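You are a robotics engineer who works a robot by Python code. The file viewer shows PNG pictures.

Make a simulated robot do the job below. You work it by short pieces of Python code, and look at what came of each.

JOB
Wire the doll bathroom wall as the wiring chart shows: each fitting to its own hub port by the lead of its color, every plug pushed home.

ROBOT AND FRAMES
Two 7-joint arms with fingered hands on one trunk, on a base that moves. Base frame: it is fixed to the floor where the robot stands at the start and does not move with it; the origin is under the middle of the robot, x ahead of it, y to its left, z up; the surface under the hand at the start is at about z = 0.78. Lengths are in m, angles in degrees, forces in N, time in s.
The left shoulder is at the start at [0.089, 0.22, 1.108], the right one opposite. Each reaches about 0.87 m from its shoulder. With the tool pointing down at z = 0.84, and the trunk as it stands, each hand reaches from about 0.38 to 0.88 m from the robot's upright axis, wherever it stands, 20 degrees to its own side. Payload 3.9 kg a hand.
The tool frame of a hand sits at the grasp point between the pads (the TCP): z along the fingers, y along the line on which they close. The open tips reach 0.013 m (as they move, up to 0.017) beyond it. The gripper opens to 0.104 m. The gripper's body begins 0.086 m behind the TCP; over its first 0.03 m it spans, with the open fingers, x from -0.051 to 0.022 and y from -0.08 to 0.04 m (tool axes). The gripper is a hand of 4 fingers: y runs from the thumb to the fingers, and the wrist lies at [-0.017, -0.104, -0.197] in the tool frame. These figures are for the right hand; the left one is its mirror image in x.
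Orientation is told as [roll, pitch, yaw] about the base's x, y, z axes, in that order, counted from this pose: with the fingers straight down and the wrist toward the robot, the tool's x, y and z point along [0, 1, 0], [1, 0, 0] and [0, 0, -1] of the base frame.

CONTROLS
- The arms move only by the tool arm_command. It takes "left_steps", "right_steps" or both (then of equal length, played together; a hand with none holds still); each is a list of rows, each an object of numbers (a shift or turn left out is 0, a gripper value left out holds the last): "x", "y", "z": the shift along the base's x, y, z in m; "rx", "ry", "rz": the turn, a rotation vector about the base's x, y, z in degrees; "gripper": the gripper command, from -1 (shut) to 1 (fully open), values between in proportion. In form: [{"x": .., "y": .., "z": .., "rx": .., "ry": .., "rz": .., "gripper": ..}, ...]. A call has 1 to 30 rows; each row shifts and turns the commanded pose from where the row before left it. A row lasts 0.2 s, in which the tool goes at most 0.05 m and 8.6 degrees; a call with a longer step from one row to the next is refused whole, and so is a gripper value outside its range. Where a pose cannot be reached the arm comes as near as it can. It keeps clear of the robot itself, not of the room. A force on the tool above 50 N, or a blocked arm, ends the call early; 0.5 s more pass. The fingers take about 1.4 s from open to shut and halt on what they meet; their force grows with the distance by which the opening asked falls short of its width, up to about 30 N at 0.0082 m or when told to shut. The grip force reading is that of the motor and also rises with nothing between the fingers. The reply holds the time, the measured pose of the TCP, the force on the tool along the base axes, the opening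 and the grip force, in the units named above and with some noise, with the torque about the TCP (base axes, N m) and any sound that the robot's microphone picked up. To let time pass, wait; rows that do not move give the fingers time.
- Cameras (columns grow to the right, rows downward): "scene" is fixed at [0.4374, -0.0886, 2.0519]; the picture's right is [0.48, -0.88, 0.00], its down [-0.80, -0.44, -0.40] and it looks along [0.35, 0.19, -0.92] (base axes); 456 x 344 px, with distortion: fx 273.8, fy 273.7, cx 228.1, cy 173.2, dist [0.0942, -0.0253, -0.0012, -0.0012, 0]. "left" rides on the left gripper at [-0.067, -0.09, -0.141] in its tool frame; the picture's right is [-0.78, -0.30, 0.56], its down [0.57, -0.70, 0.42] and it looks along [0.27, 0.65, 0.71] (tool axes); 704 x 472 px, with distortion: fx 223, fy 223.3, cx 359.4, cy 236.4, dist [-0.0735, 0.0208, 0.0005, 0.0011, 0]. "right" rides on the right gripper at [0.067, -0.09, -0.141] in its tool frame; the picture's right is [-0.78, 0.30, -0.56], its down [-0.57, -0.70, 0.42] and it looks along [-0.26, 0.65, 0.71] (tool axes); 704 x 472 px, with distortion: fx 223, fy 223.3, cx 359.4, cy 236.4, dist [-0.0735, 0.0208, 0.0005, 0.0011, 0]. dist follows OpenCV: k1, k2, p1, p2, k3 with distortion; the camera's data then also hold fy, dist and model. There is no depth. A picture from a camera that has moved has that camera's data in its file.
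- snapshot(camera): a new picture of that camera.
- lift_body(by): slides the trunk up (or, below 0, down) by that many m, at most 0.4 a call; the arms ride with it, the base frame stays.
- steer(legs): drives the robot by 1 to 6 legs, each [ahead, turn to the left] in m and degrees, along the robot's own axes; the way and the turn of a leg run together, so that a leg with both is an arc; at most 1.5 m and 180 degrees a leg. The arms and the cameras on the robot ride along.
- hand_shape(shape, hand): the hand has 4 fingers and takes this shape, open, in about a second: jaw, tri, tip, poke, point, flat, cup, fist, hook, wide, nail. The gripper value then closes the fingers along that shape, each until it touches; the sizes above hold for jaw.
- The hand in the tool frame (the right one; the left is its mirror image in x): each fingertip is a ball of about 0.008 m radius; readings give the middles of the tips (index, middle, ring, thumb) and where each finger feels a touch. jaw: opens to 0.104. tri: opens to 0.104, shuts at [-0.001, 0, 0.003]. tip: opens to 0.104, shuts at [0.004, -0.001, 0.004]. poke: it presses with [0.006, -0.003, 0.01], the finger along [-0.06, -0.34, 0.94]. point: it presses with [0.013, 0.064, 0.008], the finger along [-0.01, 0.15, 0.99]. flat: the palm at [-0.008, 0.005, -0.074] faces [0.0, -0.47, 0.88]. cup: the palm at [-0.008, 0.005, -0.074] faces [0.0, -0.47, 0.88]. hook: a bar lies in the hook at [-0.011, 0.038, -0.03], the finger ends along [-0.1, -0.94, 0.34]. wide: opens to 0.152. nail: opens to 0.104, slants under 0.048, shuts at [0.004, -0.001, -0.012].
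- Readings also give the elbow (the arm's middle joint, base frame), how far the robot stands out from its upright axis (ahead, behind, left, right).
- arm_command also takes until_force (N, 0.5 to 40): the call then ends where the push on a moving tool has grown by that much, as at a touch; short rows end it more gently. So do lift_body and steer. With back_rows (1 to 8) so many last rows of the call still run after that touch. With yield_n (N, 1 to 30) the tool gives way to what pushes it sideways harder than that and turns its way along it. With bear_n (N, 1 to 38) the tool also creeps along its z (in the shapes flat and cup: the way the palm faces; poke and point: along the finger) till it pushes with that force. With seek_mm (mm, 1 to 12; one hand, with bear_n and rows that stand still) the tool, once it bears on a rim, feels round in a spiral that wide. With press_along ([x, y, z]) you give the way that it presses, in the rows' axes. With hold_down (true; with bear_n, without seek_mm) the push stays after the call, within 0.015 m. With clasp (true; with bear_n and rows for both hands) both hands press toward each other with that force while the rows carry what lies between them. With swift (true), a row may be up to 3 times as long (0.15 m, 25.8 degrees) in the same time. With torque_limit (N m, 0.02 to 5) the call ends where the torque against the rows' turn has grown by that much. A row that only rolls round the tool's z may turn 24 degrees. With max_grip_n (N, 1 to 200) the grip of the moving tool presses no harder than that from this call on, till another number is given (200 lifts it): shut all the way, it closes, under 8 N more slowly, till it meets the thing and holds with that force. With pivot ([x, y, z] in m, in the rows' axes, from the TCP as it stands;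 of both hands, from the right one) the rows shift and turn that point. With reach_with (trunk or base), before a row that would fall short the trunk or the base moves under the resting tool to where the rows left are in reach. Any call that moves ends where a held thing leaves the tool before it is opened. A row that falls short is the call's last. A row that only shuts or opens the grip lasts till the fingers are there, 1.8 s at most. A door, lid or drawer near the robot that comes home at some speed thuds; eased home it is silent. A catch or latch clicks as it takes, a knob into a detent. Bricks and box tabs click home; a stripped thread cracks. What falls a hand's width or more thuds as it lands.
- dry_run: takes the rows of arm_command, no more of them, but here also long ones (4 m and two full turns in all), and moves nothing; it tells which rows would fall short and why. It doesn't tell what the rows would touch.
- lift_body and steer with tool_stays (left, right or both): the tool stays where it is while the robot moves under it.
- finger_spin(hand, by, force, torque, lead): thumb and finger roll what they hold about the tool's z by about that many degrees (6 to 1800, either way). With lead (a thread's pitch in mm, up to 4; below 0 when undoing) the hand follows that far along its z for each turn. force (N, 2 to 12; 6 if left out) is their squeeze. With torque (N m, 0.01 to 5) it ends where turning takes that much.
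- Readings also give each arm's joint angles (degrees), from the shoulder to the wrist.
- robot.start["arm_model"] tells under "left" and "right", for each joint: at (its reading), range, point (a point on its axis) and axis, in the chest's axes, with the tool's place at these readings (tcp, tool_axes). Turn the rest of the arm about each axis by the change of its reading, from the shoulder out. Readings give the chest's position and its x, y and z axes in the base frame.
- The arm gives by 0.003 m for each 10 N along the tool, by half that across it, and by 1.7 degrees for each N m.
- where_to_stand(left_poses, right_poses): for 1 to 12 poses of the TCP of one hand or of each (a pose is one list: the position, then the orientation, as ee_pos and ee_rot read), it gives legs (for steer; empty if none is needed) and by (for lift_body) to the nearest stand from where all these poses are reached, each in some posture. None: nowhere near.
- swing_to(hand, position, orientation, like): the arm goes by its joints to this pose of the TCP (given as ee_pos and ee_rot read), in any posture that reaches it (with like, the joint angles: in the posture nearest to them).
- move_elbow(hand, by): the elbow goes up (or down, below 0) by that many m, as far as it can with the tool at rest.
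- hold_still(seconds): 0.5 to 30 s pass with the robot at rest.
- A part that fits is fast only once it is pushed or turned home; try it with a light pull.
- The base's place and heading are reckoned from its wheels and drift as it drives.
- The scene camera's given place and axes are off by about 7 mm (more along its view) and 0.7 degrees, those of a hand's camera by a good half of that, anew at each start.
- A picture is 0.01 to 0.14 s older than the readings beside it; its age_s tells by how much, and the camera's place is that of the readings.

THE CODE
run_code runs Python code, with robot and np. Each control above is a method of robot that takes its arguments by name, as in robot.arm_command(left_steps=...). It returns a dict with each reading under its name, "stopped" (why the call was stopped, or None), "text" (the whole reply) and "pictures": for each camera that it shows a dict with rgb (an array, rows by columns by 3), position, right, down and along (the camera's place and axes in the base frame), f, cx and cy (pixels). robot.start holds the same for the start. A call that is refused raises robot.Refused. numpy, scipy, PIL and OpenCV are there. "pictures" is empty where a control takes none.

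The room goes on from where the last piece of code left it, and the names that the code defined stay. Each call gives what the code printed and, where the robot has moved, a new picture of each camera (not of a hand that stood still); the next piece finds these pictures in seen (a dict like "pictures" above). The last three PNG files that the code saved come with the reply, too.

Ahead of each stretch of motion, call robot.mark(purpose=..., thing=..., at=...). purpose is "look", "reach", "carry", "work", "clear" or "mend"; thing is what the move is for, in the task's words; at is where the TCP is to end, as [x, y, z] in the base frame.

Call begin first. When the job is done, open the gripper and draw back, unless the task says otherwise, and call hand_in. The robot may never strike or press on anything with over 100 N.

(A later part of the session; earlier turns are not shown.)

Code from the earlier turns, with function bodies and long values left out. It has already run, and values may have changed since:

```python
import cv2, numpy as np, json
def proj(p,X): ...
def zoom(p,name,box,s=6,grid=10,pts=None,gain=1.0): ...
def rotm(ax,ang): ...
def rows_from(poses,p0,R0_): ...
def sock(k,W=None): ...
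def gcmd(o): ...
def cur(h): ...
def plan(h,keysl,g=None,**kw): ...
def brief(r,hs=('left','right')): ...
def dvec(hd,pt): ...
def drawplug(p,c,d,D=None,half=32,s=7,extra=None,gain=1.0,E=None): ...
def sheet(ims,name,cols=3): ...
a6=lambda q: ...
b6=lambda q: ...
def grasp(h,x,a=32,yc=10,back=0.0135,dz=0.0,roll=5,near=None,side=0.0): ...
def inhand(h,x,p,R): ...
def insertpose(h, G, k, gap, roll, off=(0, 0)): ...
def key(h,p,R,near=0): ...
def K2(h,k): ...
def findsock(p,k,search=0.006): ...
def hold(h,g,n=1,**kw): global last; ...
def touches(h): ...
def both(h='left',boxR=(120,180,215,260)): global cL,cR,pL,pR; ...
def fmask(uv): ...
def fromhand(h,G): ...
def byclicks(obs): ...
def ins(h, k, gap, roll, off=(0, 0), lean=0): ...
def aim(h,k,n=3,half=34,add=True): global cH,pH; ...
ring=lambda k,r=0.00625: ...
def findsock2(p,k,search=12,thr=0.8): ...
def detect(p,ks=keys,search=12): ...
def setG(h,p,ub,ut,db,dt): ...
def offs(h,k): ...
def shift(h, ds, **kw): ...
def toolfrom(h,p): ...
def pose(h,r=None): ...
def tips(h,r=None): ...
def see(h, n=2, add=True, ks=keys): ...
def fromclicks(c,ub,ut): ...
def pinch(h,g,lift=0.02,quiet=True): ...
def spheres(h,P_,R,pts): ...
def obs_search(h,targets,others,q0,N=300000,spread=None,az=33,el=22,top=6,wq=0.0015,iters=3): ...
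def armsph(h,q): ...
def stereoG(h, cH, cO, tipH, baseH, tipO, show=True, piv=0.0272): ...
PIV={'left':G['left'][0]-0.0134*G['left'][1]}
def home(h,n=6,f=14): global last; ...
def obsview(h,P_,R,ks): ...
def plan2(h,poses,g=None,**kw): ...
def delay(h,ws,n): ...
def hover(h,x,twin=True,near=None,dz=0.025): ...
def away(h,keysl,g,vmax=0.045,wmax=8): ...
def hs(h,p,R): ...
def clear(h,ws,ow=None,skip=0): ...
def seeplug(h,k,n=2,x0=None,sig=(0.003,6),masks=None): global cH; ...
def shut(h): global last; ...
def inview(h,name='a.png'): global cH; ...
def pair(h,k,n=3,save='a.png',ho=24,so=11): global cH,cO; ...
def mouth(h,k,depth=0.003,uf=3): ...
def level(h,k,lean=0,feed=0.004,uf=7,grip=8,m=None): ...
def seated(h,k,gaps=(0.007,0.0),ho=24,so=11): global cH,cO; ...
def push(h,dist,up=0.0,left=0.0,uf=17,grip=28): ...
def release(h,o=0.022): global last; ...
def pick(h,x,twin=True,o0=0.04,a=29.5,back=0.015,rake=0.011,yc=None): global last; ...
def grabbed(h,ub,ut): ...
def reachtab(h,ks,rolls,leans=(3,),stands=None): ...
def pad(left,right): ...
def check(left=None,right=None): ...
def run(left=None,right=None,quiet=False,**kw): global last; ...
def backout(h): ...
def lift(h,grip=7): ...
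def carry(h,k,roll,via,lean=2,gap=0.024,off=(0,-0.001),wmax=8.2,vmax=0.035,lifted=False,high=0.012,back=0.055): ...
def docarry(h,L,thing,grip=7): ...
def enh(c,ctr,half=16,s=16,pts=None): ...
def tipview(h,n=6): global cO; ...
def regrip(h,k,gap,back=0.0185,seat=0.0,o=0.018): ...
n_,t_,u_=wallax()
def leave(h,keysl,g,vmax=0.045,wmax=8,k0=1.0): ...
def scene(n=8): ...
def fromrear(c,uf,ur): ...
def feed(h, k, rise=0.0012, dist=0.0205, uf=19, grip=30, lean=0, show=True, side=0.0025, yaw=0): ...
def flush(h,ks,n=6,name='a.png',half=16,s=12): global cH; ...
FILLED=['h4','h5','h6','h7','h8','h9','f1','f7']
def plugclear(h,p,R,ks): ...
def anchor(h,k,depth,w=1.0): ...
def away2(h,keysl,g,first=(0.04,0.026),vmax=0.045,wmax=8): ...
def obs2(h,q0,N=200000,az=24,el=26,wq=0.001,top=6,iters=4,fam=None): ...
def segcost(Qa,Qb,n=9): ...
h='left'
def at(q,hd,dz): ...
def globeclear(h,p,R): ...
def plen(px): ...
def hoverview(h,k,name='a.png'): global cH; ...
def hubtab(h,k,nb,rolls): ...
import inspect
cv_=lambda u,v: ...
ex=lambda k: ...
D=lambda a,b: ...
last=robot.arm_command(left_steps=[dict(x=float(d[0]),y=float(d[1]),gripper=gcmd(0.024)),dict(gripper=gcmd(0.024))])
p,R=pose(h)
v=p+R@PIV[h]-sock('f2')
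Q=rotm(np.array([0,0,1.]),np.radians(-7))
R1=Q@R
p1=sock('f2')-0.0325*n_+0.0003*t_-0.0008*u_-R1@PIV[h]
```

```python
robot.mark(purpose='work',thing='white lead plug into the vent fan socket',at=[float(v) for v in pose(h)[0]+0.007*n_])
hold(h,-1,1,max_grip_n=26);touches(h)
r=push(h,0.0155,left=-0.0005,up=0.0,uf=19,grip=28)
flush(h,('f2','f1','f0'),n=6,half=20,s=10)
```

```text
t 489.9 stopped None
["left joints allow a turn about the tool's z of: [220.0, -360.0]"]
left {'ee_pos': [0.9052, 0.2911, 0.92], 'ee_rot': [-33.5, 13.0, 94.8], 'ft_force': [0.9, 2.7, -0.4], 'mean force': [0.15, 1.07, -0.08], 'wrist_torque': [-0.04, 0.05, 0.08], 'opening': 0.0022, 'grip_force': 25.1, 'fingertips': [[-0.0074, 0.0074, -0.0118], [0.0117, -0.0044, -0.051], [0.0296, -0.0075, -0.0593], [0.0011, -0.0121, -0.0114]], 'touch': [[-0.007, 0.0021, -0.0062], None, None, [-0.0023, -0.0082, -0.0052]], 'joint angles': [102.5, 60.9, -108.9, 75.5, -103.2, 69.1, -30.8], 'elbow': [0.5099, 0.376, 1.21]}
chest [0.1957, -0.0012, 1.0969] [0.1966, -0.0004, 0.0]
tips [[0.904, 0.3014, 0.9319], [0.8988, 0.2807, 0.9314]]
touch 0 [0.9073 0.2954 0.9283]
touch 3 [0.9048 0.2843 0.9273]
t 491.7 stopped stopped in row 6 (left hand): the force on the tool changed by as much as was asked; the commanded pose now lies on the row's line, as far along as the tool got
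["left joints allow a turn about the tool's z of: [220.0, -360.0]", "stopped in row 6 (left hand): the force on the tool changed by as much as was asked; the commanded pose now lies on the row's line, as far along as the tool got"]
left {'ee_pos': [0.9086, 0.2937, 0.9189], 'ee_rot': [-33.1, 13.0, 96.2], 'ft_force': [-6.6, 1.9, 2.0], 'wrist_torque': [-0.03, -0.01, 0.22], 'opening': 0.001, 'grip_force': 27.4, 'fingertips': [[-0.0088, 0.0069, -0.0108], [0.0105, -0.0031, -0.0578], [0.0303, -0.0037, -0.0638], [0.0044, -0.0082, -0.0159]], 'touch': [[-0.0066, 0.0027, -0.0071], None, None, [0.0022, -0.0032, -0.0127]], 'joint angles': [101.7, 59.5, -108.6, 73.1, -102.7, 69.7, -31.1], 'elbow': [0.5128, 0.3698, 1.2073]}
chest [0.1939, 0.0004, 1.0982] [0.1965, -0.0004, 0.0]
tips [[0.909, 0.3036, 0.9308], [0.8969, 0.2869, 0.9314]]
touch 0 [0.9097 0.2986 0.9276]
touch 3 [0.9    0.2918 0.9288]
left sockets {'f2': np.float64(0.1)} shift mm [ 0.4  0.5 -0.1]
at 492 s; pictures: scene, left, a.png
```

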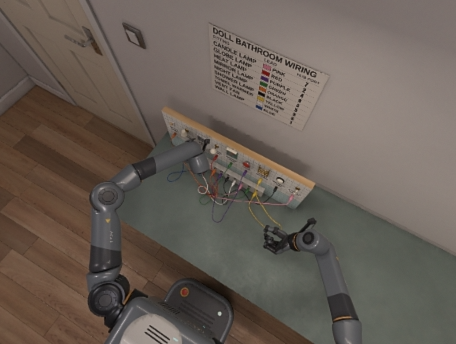

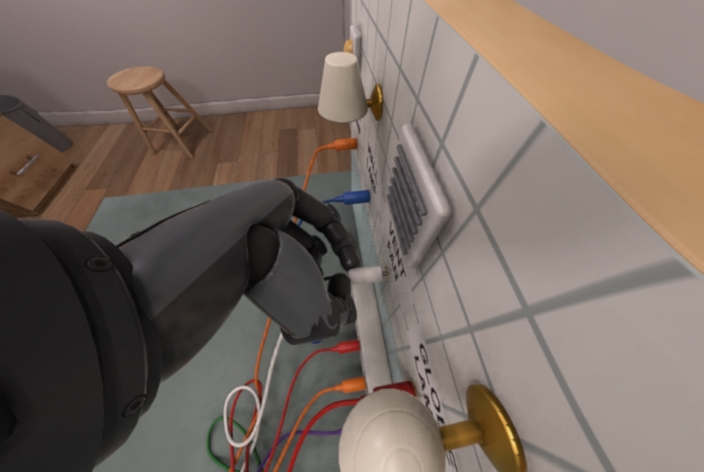

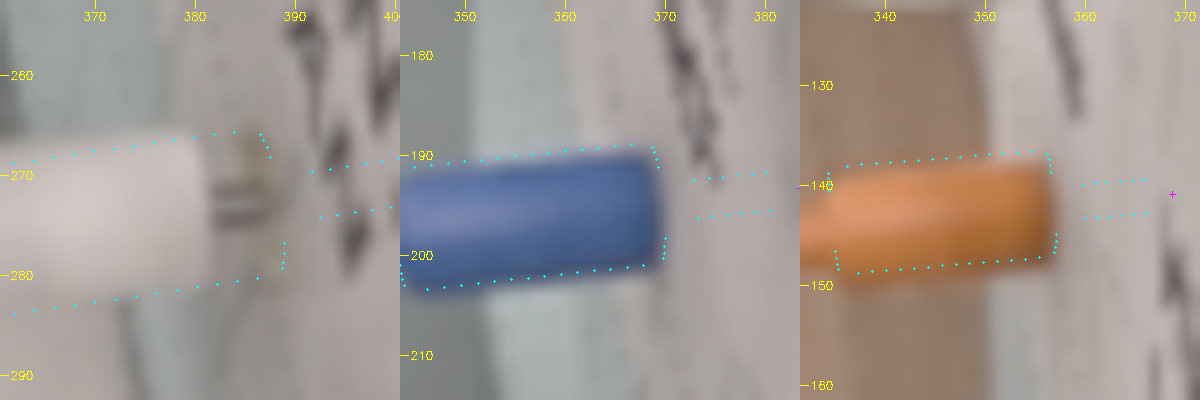

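```python
cH=see(h,n=6,add=False);p,R=pose(h);print(cur(h))
TI=np.array([-0.0076,0.0072,-0.0118]);TT=np.array([0.0005,-0.0125,-0.012])
for dy in (12,15,18,21):
    R1=rotm(np.array([0,0,1.]),np.radians(dy))@R
    a,b=R1@TI,R1@TT;mid=(a+b)/2
    p1=sock('f2')-0.0348*n_+0.0*t_+0.0017*u_-mid
    f=lambda q:np.round([(q-sock('f2'))@e*1e3 for e in (n_,t_,u_)],1)
    print(dy,'index',f(p1+a),'thumb',f(p1+b),'piv',f(p1+R1@PIV[h]),globeclear(h,p1+0.009*n_,R1),plugclear(h,p1+0.009*n_,R1,['f1','f3']),end=' ');clear(h,[(p1+0.009*n_,R1)])
print('tips now',[f(q) for q in tips(h)[[0,3]]])
```

```text
left sockets {'f2': np.float64(0.1)} shift mm [ 0.4  0.5 -0.1]
(array([0.90959743, 0.29413261, 0.91833837]), np.float64(6.130578067973659), np.float64(33.17737997456355), np.float64(-13.077375712801313))
12 index [-35.   10.6   1.5] thumb [-34.6 -10.6   1.9] piv [-34.6   0.1  -0. ] 14 {'f1': 18, 'f3': 23} left clearance wall/lamps/table/other [0.006 0.01  0.136 0.274] at rows [0 0 0 0]
15 index [-35.6  10.6   1.5] thumb [-34.  -10.6   1.9] piv [-34.6   0.1  -0. ] 11 {'f1': 20, 'f3': 23} left clearance wall/lamps/table/other [0.004 0.007 0.136 0.271] at rows [0 0 0 0]
18 index [-36.2  10.6   1.5] thumb [-33.4 -10.6   1.9] piv [-34.6   0.2  -0. ] 7 {'f1': 22, 'f3': 24} left clearance wall/lamps/table/other [0.002 0.004 0.136 0.269] at rows [0 0 0 0]
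21 index [-36.7  10.5   1.5] thumb [-32.9 -10.5   1.9] piv [-34.6   0.2  -0. ] 3 {'f1': 24, 'f3': 24} left clearance wall/lamps/table/other [0.    0.    0.136 0.267] at rows [0 0 0 0]
tips now [array([-25.1,  12.8,  -0.4]), array([-36.6,  -4.4,   0.1])]
at 492 s; pictures: none, as the robot has not moved
```

```python
R1=rotm(t_,-np.radians(2))@rotm(np.array([0,0,1.]),np.radians(15))@R
a,b=R1@TI,R1@TT;p1=sock('f2')-0.0352*n_-0.0005*t_+0.002*u_-(a+b)/2
print(f(p1+a),f(p1+b),globeclear(h,p1+0.009*n_,R1));clear(h,[(p1+0.009*n_,R1)])
robot.mark(purpose='mend',thing='white lead plug, not yet home in the vent fan socket',at=[float(v) for v in p1])
release(h,0.014)
cH=see(h,n=4,add=False);p,R=pose(h)
from scipy.spatial.transform import Rotation as Rot_
rv=Rot_.from_matrix(R1@R.T).as_rotvec();ws=[]
for fr in (0.35,0.7,1.0):
    Rk=Rot_.from_rotvec(rv*fr).as_matrix()@R;pv=(1-fr)*(p+R@PIV[h])+fr*(p1+R1@PIV[h]);ws.append((pv-Rk@PIV[h],Rk,None))
r=run(left=ws,quiet=True);print(r['stopped'],last[h+'_opening'],last[h+'_ft_force']);touches(h)
seated(h,'f2',(0.005,));print([f(q) for q in tips(h)[[0,3]]])
```

```text
[-36.   10.1   1.8] [-34.4 -11.1   2.2] 14
left clearance wall/lamps/table/other [0.005 0.01  0.134 0.268] at rows [0 0 0 0]
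None 0.0148 [-0.2, -0.4, 0.6] None []
left sockets {'f2': np.float64(0.1)} shift mm [-0.9  0.9 -0. ]
None 0.0147 [-0.8, -0.4, 1.1]
tips [[0.8963, 0.3088, 0.9325], [0.9002, 0.2786, 0.9352]]
left sockets {'f2': np.float64(0.1)} shift mm [ 0.7  0.4 -0.2]
pinch minus socket [-35.2  -0.8   2.1]
[array([-38.4,  16.1,   2.4]), array([-33.4, -13.9,   5.2])]
at 494 s; pictures: scene, left, a.png
```

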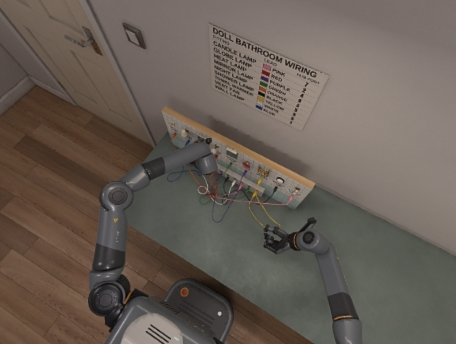

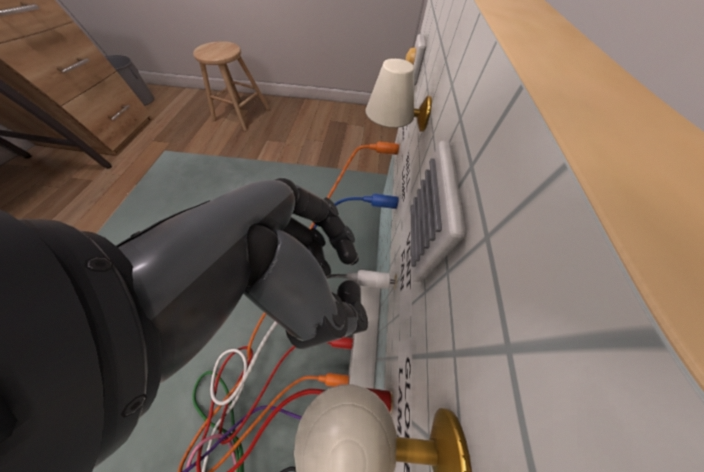

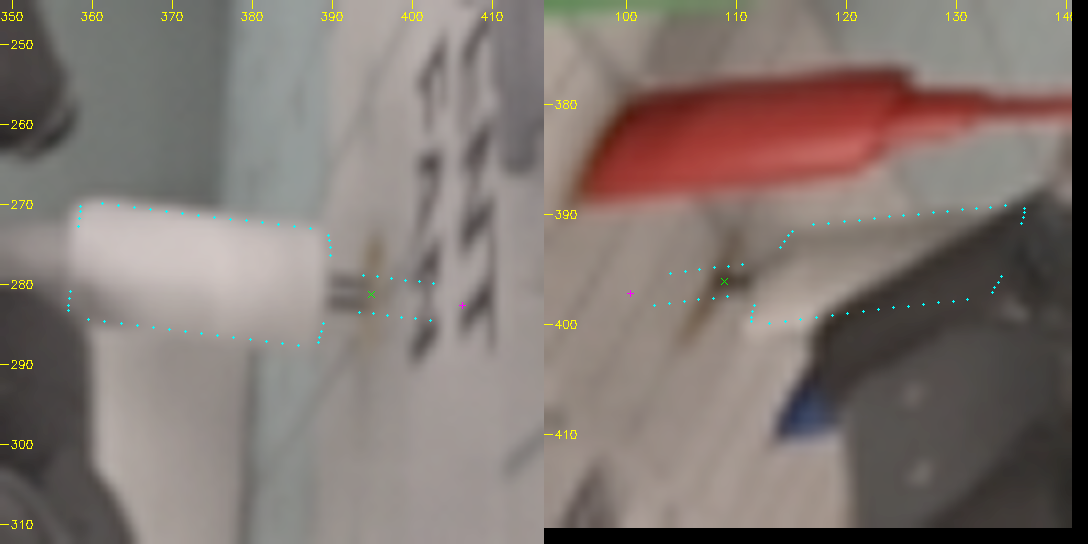

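```python
robot.mark(purpose='work',thing='white lead plug into the vent fan socket',at=[float(v) for v in pose(h)[0]+0.008*n_])
last=robot.arm_command(left_steps=[dict(z=-0.0018),dict(gripper=-1)],max_grip_n=24);brief(last,[h]);touches(h)
seated(h,'f2',(0.005,));print([f(q) for q in tips(h)[[0,3]]])
def mom(h,k):
    F=np.array(last[h+'_ft_force']);T=np.array(last[h+'_wrist_torque']);M=T+np.cross(pose(h)[0]-sock(k),F);print('F',F,'moment about socket',M.round(2))
mom(h,'f2')
```

```text
t 495.6 stopped None
["left joints allow a turn about the tool's z of: [90.0, -360.0]"]
left {'ee_pos': [0.9039, 0.2928, 0.9187], 'ee_rot': [-34.8, 13.6, 111.0], 'ft_force': [1.1, 2.4, -0.6], 'wrist_torque': [-0.03, 0.05, 0.17], 'opening': 0.0, 'grip_force': 24.2, 'fingertips': [[-0.0075, 0.0051, -0.0123], [0.0105, -0.0035, -0.0509], [0.0296, -0.0063, -0.0585], [0.0011, -0.0072, -0.0154]], 'touch': [[-0.0095, -0.0006, -0.0076], None, None, [-0.0018, -0.0038, -0.014]], 'joint angles': [101.6, 54.0, -108.5, 68.6, -101.4, 78.7, -17.5], 'elbow': [0.5271, 0.3476, 1.205]}
chest [0.1943, 0.0001, 1.0966] [0.1963, -0.0004, 0.1]
tips [[0.9001, 0.3003, 0.9315], [0.8963, 0.2854, 0.9321]]
touch 0 [0.9064 0.2961 0.9302]
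touch 3 [0.8981 0.2898 0.9318]
left sockets {'f2': np.float64(0.0)} shift mm [ 0.3  0.  -0.1]
pinch minus socket [-34.5   1.4  -1.7]
[array([-35.2,  10. ,   0.7]), array([-38.4,  -5. ,   1.3])]
F [ 1.1  2.4 -0.6] moment about socket [-0.    0.02  0.09]
at 496 s; pictures: scene, left, a.png
```

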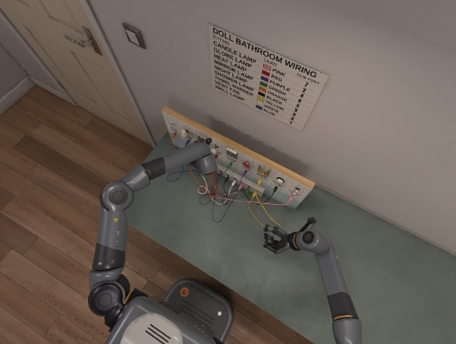

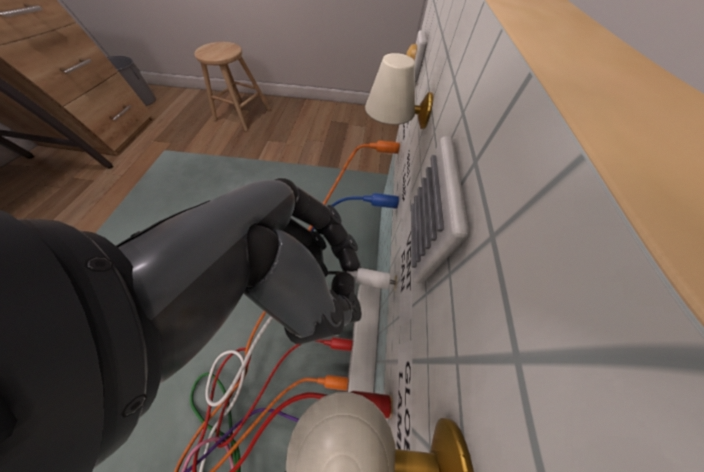

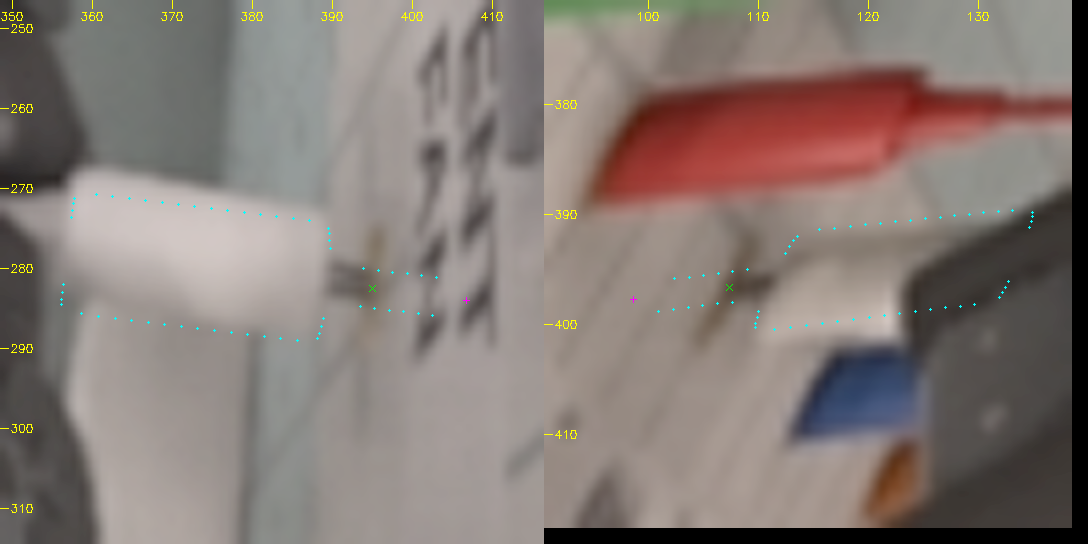

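```python
def nudge(ds,**kw):
    global last
    rows=[]
    for d in ds:
        v=d[0]*n_+d[1]*t_+d[2]*u_;rows.append(dict(x=float(v[0]),y=float(v[1]),z=float(v[2])))
    last=robot.arm_command(left_steps=rows,**kw);print(last['stopped'],[l for l in last['text'].split('\n') if 'heard' in l],last[h+'_grip_force'],last[h+'_fingertips'][0],last[h+'_fingertips'][3]);touches(h);mom(h,'f2')
nudge([(0.0015,-0.002,0),(0.002,-0.0015,0),(0.002,-0.0005,0)],max_grip_n=18)
seated(h,'f2',(0.005,));print([f(q) for q in tips(h)[[0,3]]])
```

```text
None [] 18.7 [-0.0069, 0.0057, -0.0106] [0.0009, -0.0065, -0.0149]
tips [[0.9008, 0.2991, 0.9294], [0.8969, 0.2846, 0.9314]]
touch 0 [0.9057 0.2962 0.9285]
touch 3 [0.8984 0.2906 0.9315]
F [-8.   4.4  0.9] moment about socket [0.01 0.06 0.06]
left sockets {'f2': np.float64(0.1)} shift mm [ 1.  -0.7  0. ]
pinch minus socket [-33.7  -1.3  -2. ]
[array([-34. ,   7.5,  -1.4]), array([-37.4,  -7.1,   0.6])]
at 497 s; pictures: scene, a.png
```

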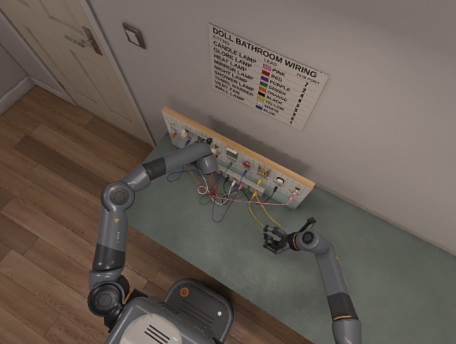

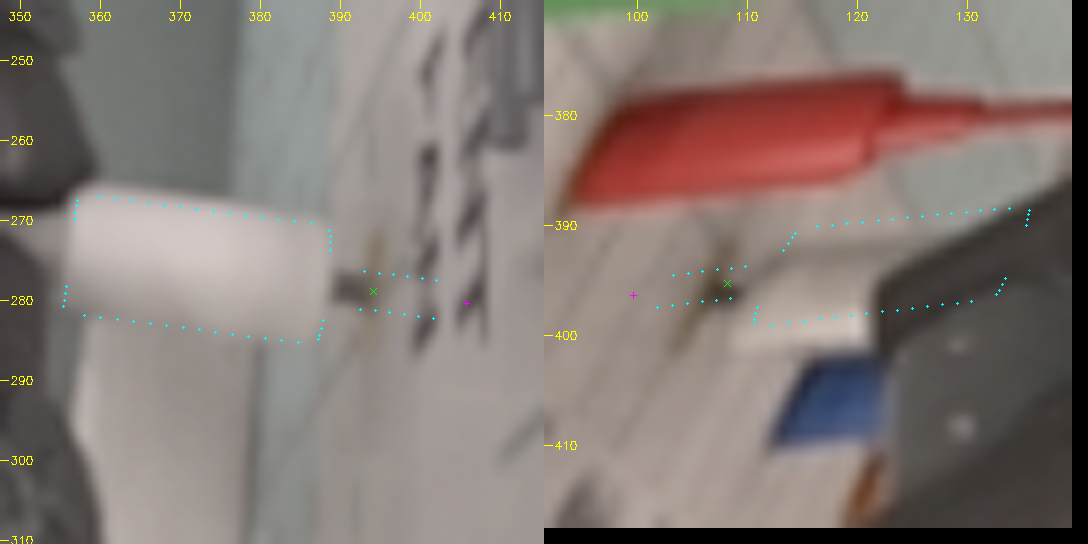

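```python
nudge([(0.0025,-0.001,0.0005),(0.003,-0.0007,0.0003),(0.003,-0.0003,0),(0.002,0,0)],max_grip_n=20,until_force=14)
flush(h,('f2','f1','f0'),n=6,half=20,s=10)
```

```text
None ['heard: snap'] 20.2 [-0.0079, 0.0072, -0.0116] [0.0014, -0.006, -0.015]
tips [[0.9062, 0.299, 0.9303], [0.9022, 0.283, 0.9309]]
touch 0 [0.9112 0.2947 0.9286]
touch 3 [0.903  0.2891 0.9314]
F [-20.    7.    0.5] moment about socket [-0.01  0.07  0.02]
at 498 s; pictures: scene, left, a.png
```

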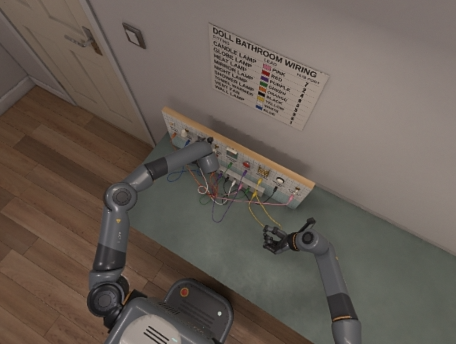

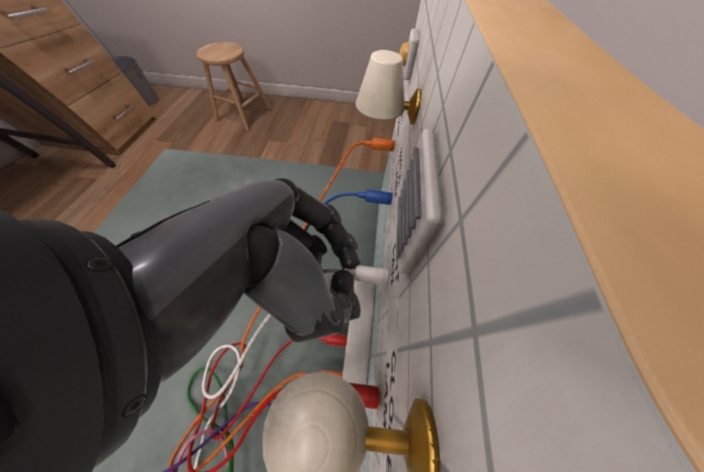

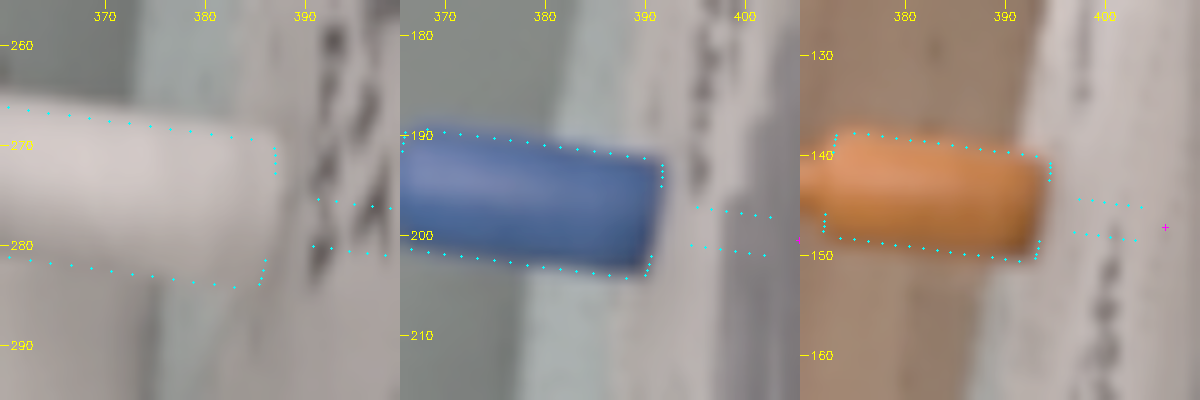

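```python
robot.mark(purpose='clear',thing='white lead plug in the vent fan socket',at=[float(v) for v in pose(h)[0]-0.009*n_])
release(h); FILLED.append('f2')
flush(h,('f2','f1','f0','f3'),n=8,half=20,s=10)
print(cur('left'),cur('right'),last['right_opening'],last['right_ee_pos'],last['right_ee_rot'])
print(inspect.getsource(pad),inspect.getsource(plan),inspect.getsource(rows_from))
```

```text
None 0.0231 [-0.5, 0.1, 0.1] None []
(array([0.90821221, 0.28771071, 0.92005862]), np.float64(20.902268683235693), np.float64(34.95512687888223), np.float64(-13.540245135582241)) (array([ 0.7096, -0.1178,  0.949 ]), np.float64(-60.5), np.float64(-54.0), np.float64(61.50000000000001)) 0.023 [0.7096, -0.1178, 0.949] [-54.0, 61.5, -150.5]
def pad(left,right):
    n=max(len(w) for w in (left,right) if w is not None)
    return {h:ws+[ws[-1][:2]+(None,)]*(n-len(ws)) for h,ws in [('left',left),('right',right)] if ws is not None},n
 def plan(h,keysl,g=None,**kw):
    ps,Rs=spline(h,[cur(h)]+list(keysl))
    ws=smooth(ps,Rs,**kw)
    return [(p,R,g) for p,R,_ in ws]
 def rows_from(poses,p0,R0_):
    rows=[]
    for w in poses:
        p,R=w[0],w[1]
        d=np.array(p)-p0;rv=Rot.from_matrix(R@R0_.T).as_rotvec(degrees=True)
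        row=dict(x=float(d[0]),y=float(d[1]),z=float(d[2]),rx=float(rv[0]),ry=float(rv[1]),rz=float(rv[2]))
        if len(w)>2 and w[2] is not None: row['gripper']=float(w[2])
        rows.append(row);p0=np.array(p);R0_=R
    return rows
at 500 s; pictures: scene, left, a.png
```

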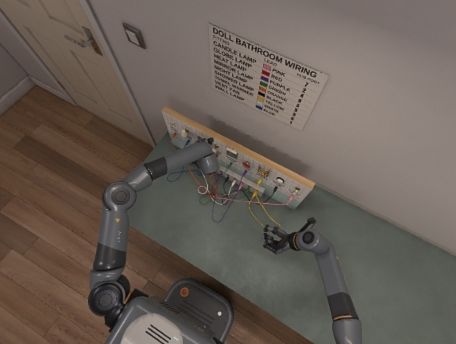

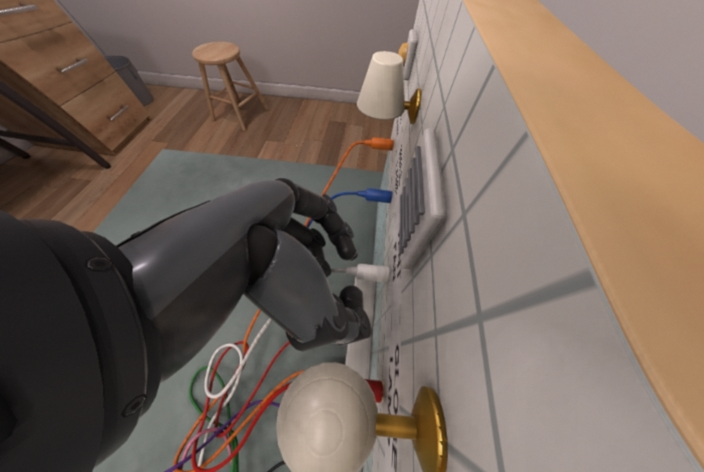

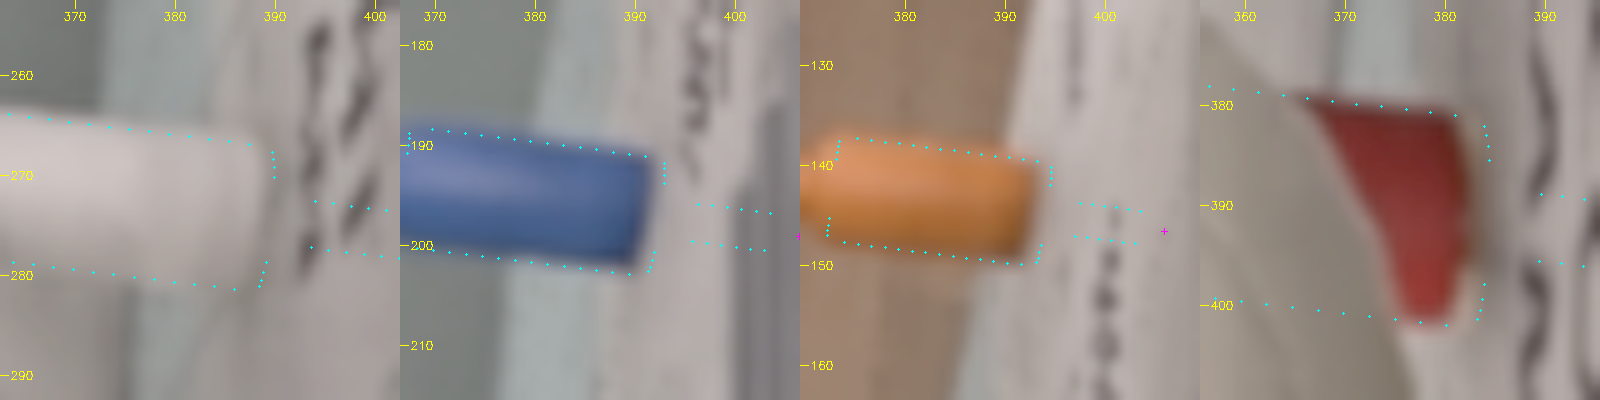

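```python
cO=see('right',n=14,add=False)
sheet([drawplug(cO,sock(k),n_,half=20,s=7,gain=1.5) for k in ['h%d'%i for i in range(1,10)]],'a.png',cols=5)
for k in ['f8','f7','f6','f5','f4','f3']: print(k,proj(cO,sock(k)).round(0))
zoom(cO,'b.png',(0,60,420,440),s=3,gain=1.3)
cH=see(h,n=6,add=False);zoom(cH,'c.png',(150,250,450,472),s=4,gain=1.3)
```

```text
f8 [[-346.   -8.]]
f7 [[-27. 229.]]
f6 [[ 38. 300.]]
f5 [[ 68. 340.]]
f4 [[ 87. 365.]]
f3 [[101. 382.]]
at 500 s; pictures: a.png, b.png, c.png
```

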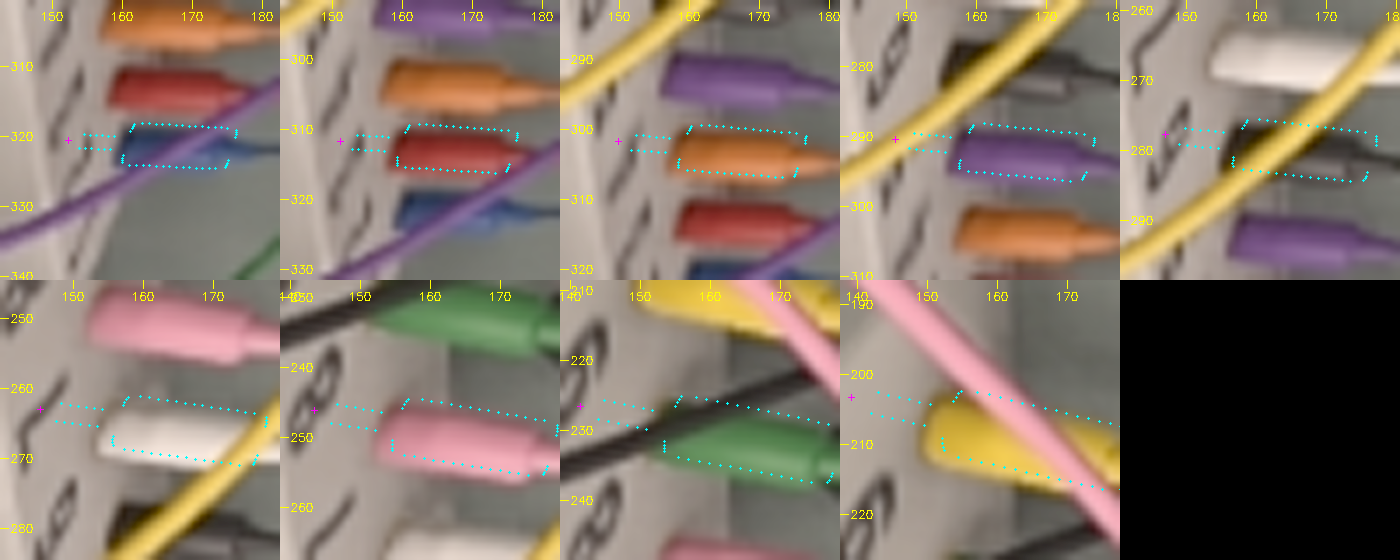

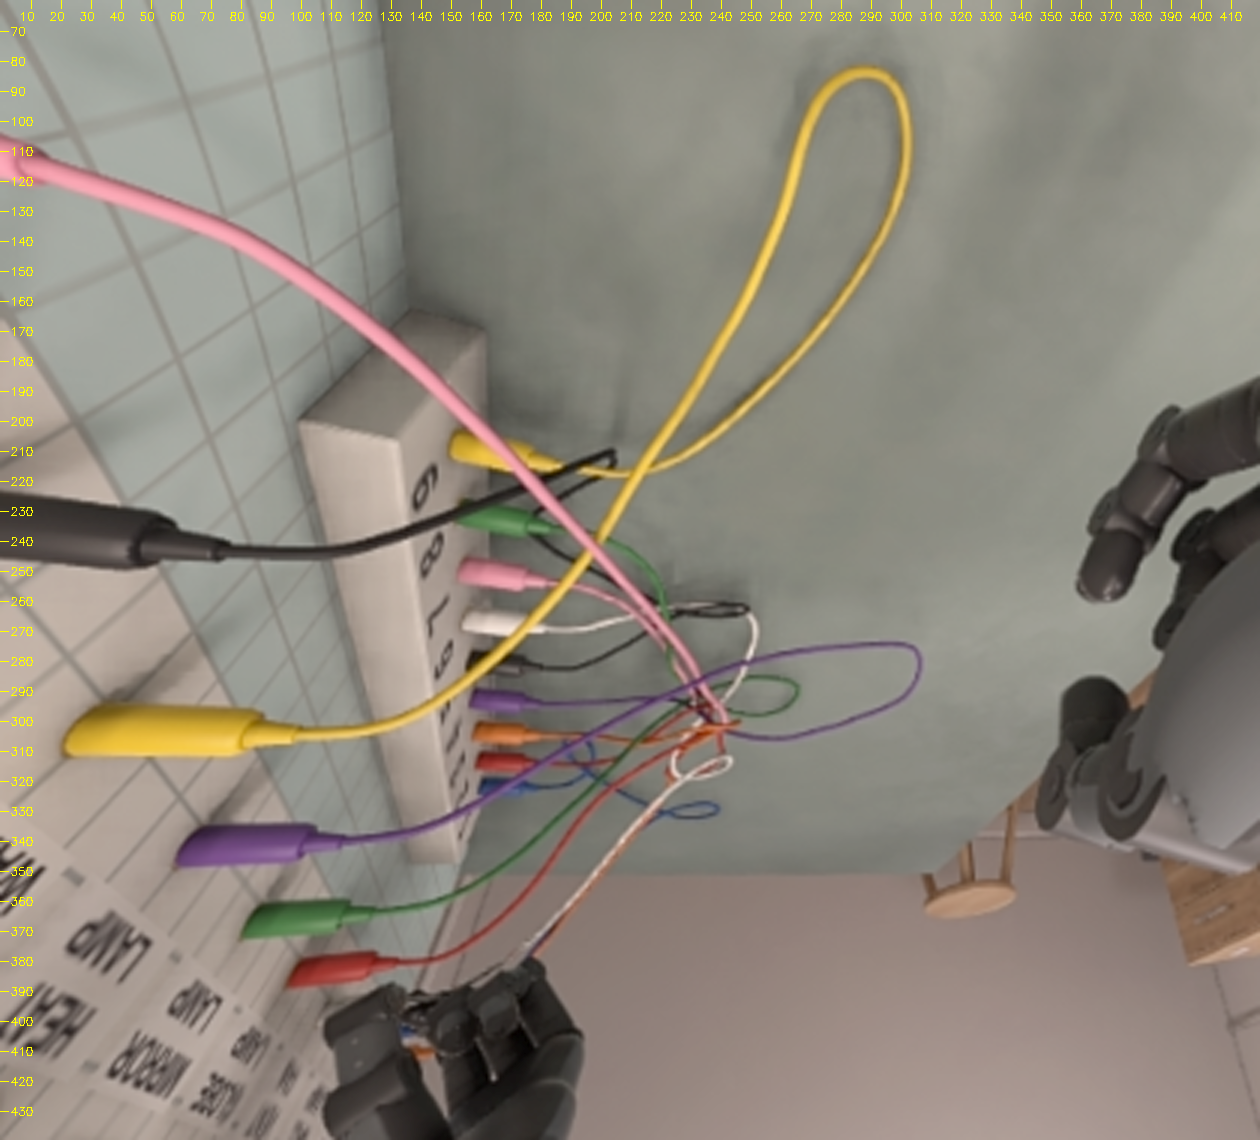

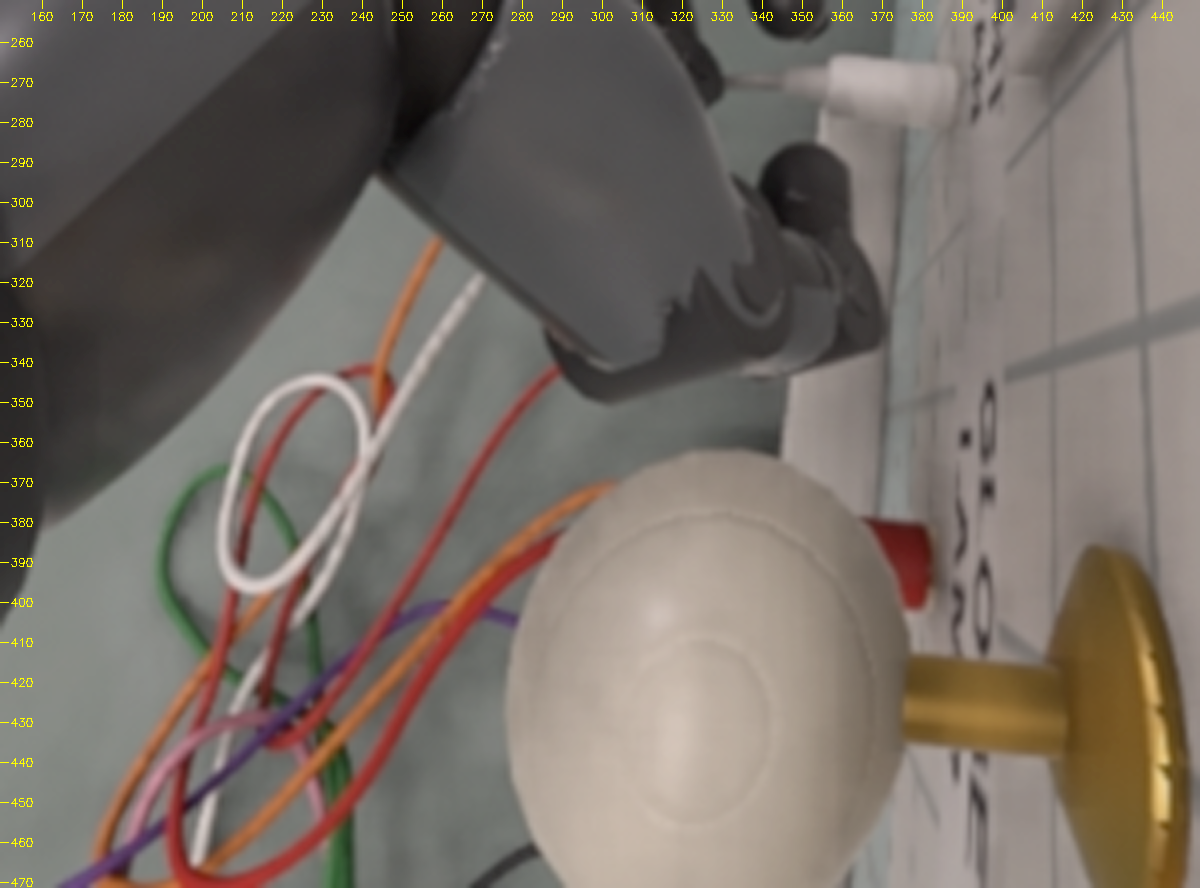

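```python
L=away2('left',[((0.80,0.30,0.975),18,32,-9),((0.66,0.33,1.0),12,28,-4)],0.024,first=(0.035,0.022),vmax=0.04)
L=[(p,R,None if i<3 else 1.0) for i,(p,R,_) in enumerate(L)]
pr,Rr=pose('right');n=len(L);ss=(1-np.cos(np.linspace(0,np.pi,n+1)[1:]))/2
dR=np.array([-0.03,-0.16,0.03]);Rw=[(pr+s*dR,Rr,1.0) for s in ss]
print(n,check(left=L,right=Rw));clear('left',L,ow=Rw);clear('right',Rw,ow=L)
for p,R,g in L: print(p.round(3),globeclear('left',p,R),plugclear('left',p,R,['f1','f3']),g)
c2=dict(cO);c2['position']=np.array(cO['position'])+dR;print(np.round(cO['position'],3),proj(c2,[sock(k) for k in ('f8','f7','f6','f0','h9','h1')]).round(0).tolist())
```

```text
8 every row is in reach
left clearance wall/lamps/table/other [0.025 0.005 0.144 0.265] at rows [0 0 0 0]
right clearance wall/lamps/table/other [0.095 0.086 0.122 0.265] at rows [0 0 0 0]
[0.892 0.288 0.93 ] 19 {'f1': 32, 'f3': 25} None
[0.859 0.29  0.948] 35 {'f1': 56, 'f3': 44} None
[0.824 0.296 0.964] 66 {'f1': 87, 'f3': 75} None
[0.788 0.303 0.975] 98 {'f1': 119, 'f3': 110} 1.0
[0.752 0.31  0.983] 134 {'f1': 151, 'f3': 146} 1.0
[0.715 0.318 0.99 ] 171 {'f1': 185, 'f3': 182} 1.0
[0.678 0.326 0.997] 209 {'f1': 220, 'f3': 219} 1.0
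[0.66 0.33 1.  ] 228 {'f1': 238, 'f3': 238} 1.0
[ 0.805 -0.242  1.044] [[23.0, 268.0], [56.0, 312.0], [76.0, 340.0], [125.0, 411.0], [147.0, 264.0], [156.0, 337.0]]
at 500 s; pictures: scene
```

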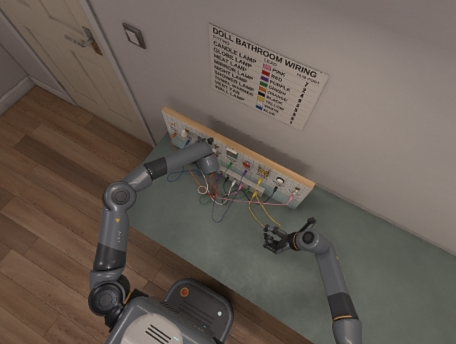

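```python
L=away2('left',[((0.80,0.30,0.972),18,32,-9),((0.66,0.33,1.0),12,28,-4)],0.024,first=(0.042,0.02),vmax=0.04)
L=[(p,R,None if i<3 else 1.0) for i,(p,R,_) in enumerate(L)]
n=len(L);ss=(1-np.cos(np.linspace(0,np.pi,n+1)[1:]))/2
dR=np.array([-0.02,-0.17,0.03]);Rw=[(pr+s*dR,Rr,1.0) for s in ss]
print(n,check(left=L,right=Rw));clear('left',L,ow=Rw)
robot.mark(purpose='clear',thing='wired doll bathroom wall',at=[float(v) for v in L[-1][0]])
r=run(left=L,right=Rw)
print(r['left_opening'],r['right_opening'])
cO=see('right',n=14,add=False)
sheet([drawplug(cO,sock(k),n_,half=26 if i<3 else 18,s=7 if i<3 else 10,gain=1.5) for i,k in enumerate(['f8','f7','f6'])],'a.png',cols=3)
zoom(cO,'b.png',(0,200,300,440),s=5,gain=1.3)
c=scene(12);zoom(c,'c.png',(155,100,320,235),s=8,gain=1.2)
```

```text
8 every row is in reach
left clearance wall/lamps/table/other [0.026 0.007 0.142 0.265] at rows [0 0 0 0]
t 501.7 stopped None
["left joints allow a turn about the tool's z of: [50.0, -230.0]", "right joints allow a turn about the tool's z of: [60.0, -80.0]"]
left {'ee_pos': [0.6612, 0.3271, 1.0009], 'ee_rot': [-28.2, 4.5, 101.8], 'ft_force': [-0.1, 0.1, 0.5], 'wrist_torque': [0.0, 0.0, 0.02], 'opening': 0.0993, 'grip_force': 0.0, 'fingertips': [[-0.0124, 0.057, 0.0024], [0.0107, -0.0042, -0.0458], [0.0302, -0.007, -0.0538], [-0.0002, -0.0598, 0.0009]], 'joint angles': [121.9, 96.3, -110.7, 125.9, -105.3, 99.4, -22.4], 'elbow': [0.359, 0.4708, 1.2415]}
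right {'ee_pos': [0.6897, -0.2891, 0.9787], 'ee_rot': [-54.0, 61.5, -150.5], 'ft_force': [-0.5, 0.1, 0.9], 'wrist_torque': [-0.01, 0.02, 0.02], 'opening': 0.0989, 'grip_force': 0.0, 'fingertips': [[0.0122, 0.0574, 0.0037], [-0.0104, -0.0043, -0.046], [-0.0303, -0.0067, -0.0538], [-0.0004, -0.0604, 0.0006]], 'joint angles': [80.4, 96.2, -94.8, 86.6, -33.8, 87.8, -76.0], 'elbow': [0.3659, -0.4876, 1.1812]}
chest [0.1945, 0.0002, 1.096] [0.1963, -0.0004, 0.1]
0.0993 0.0989
at 502 s; pictures: scene, right, left, a.png, b.png, c.png
```

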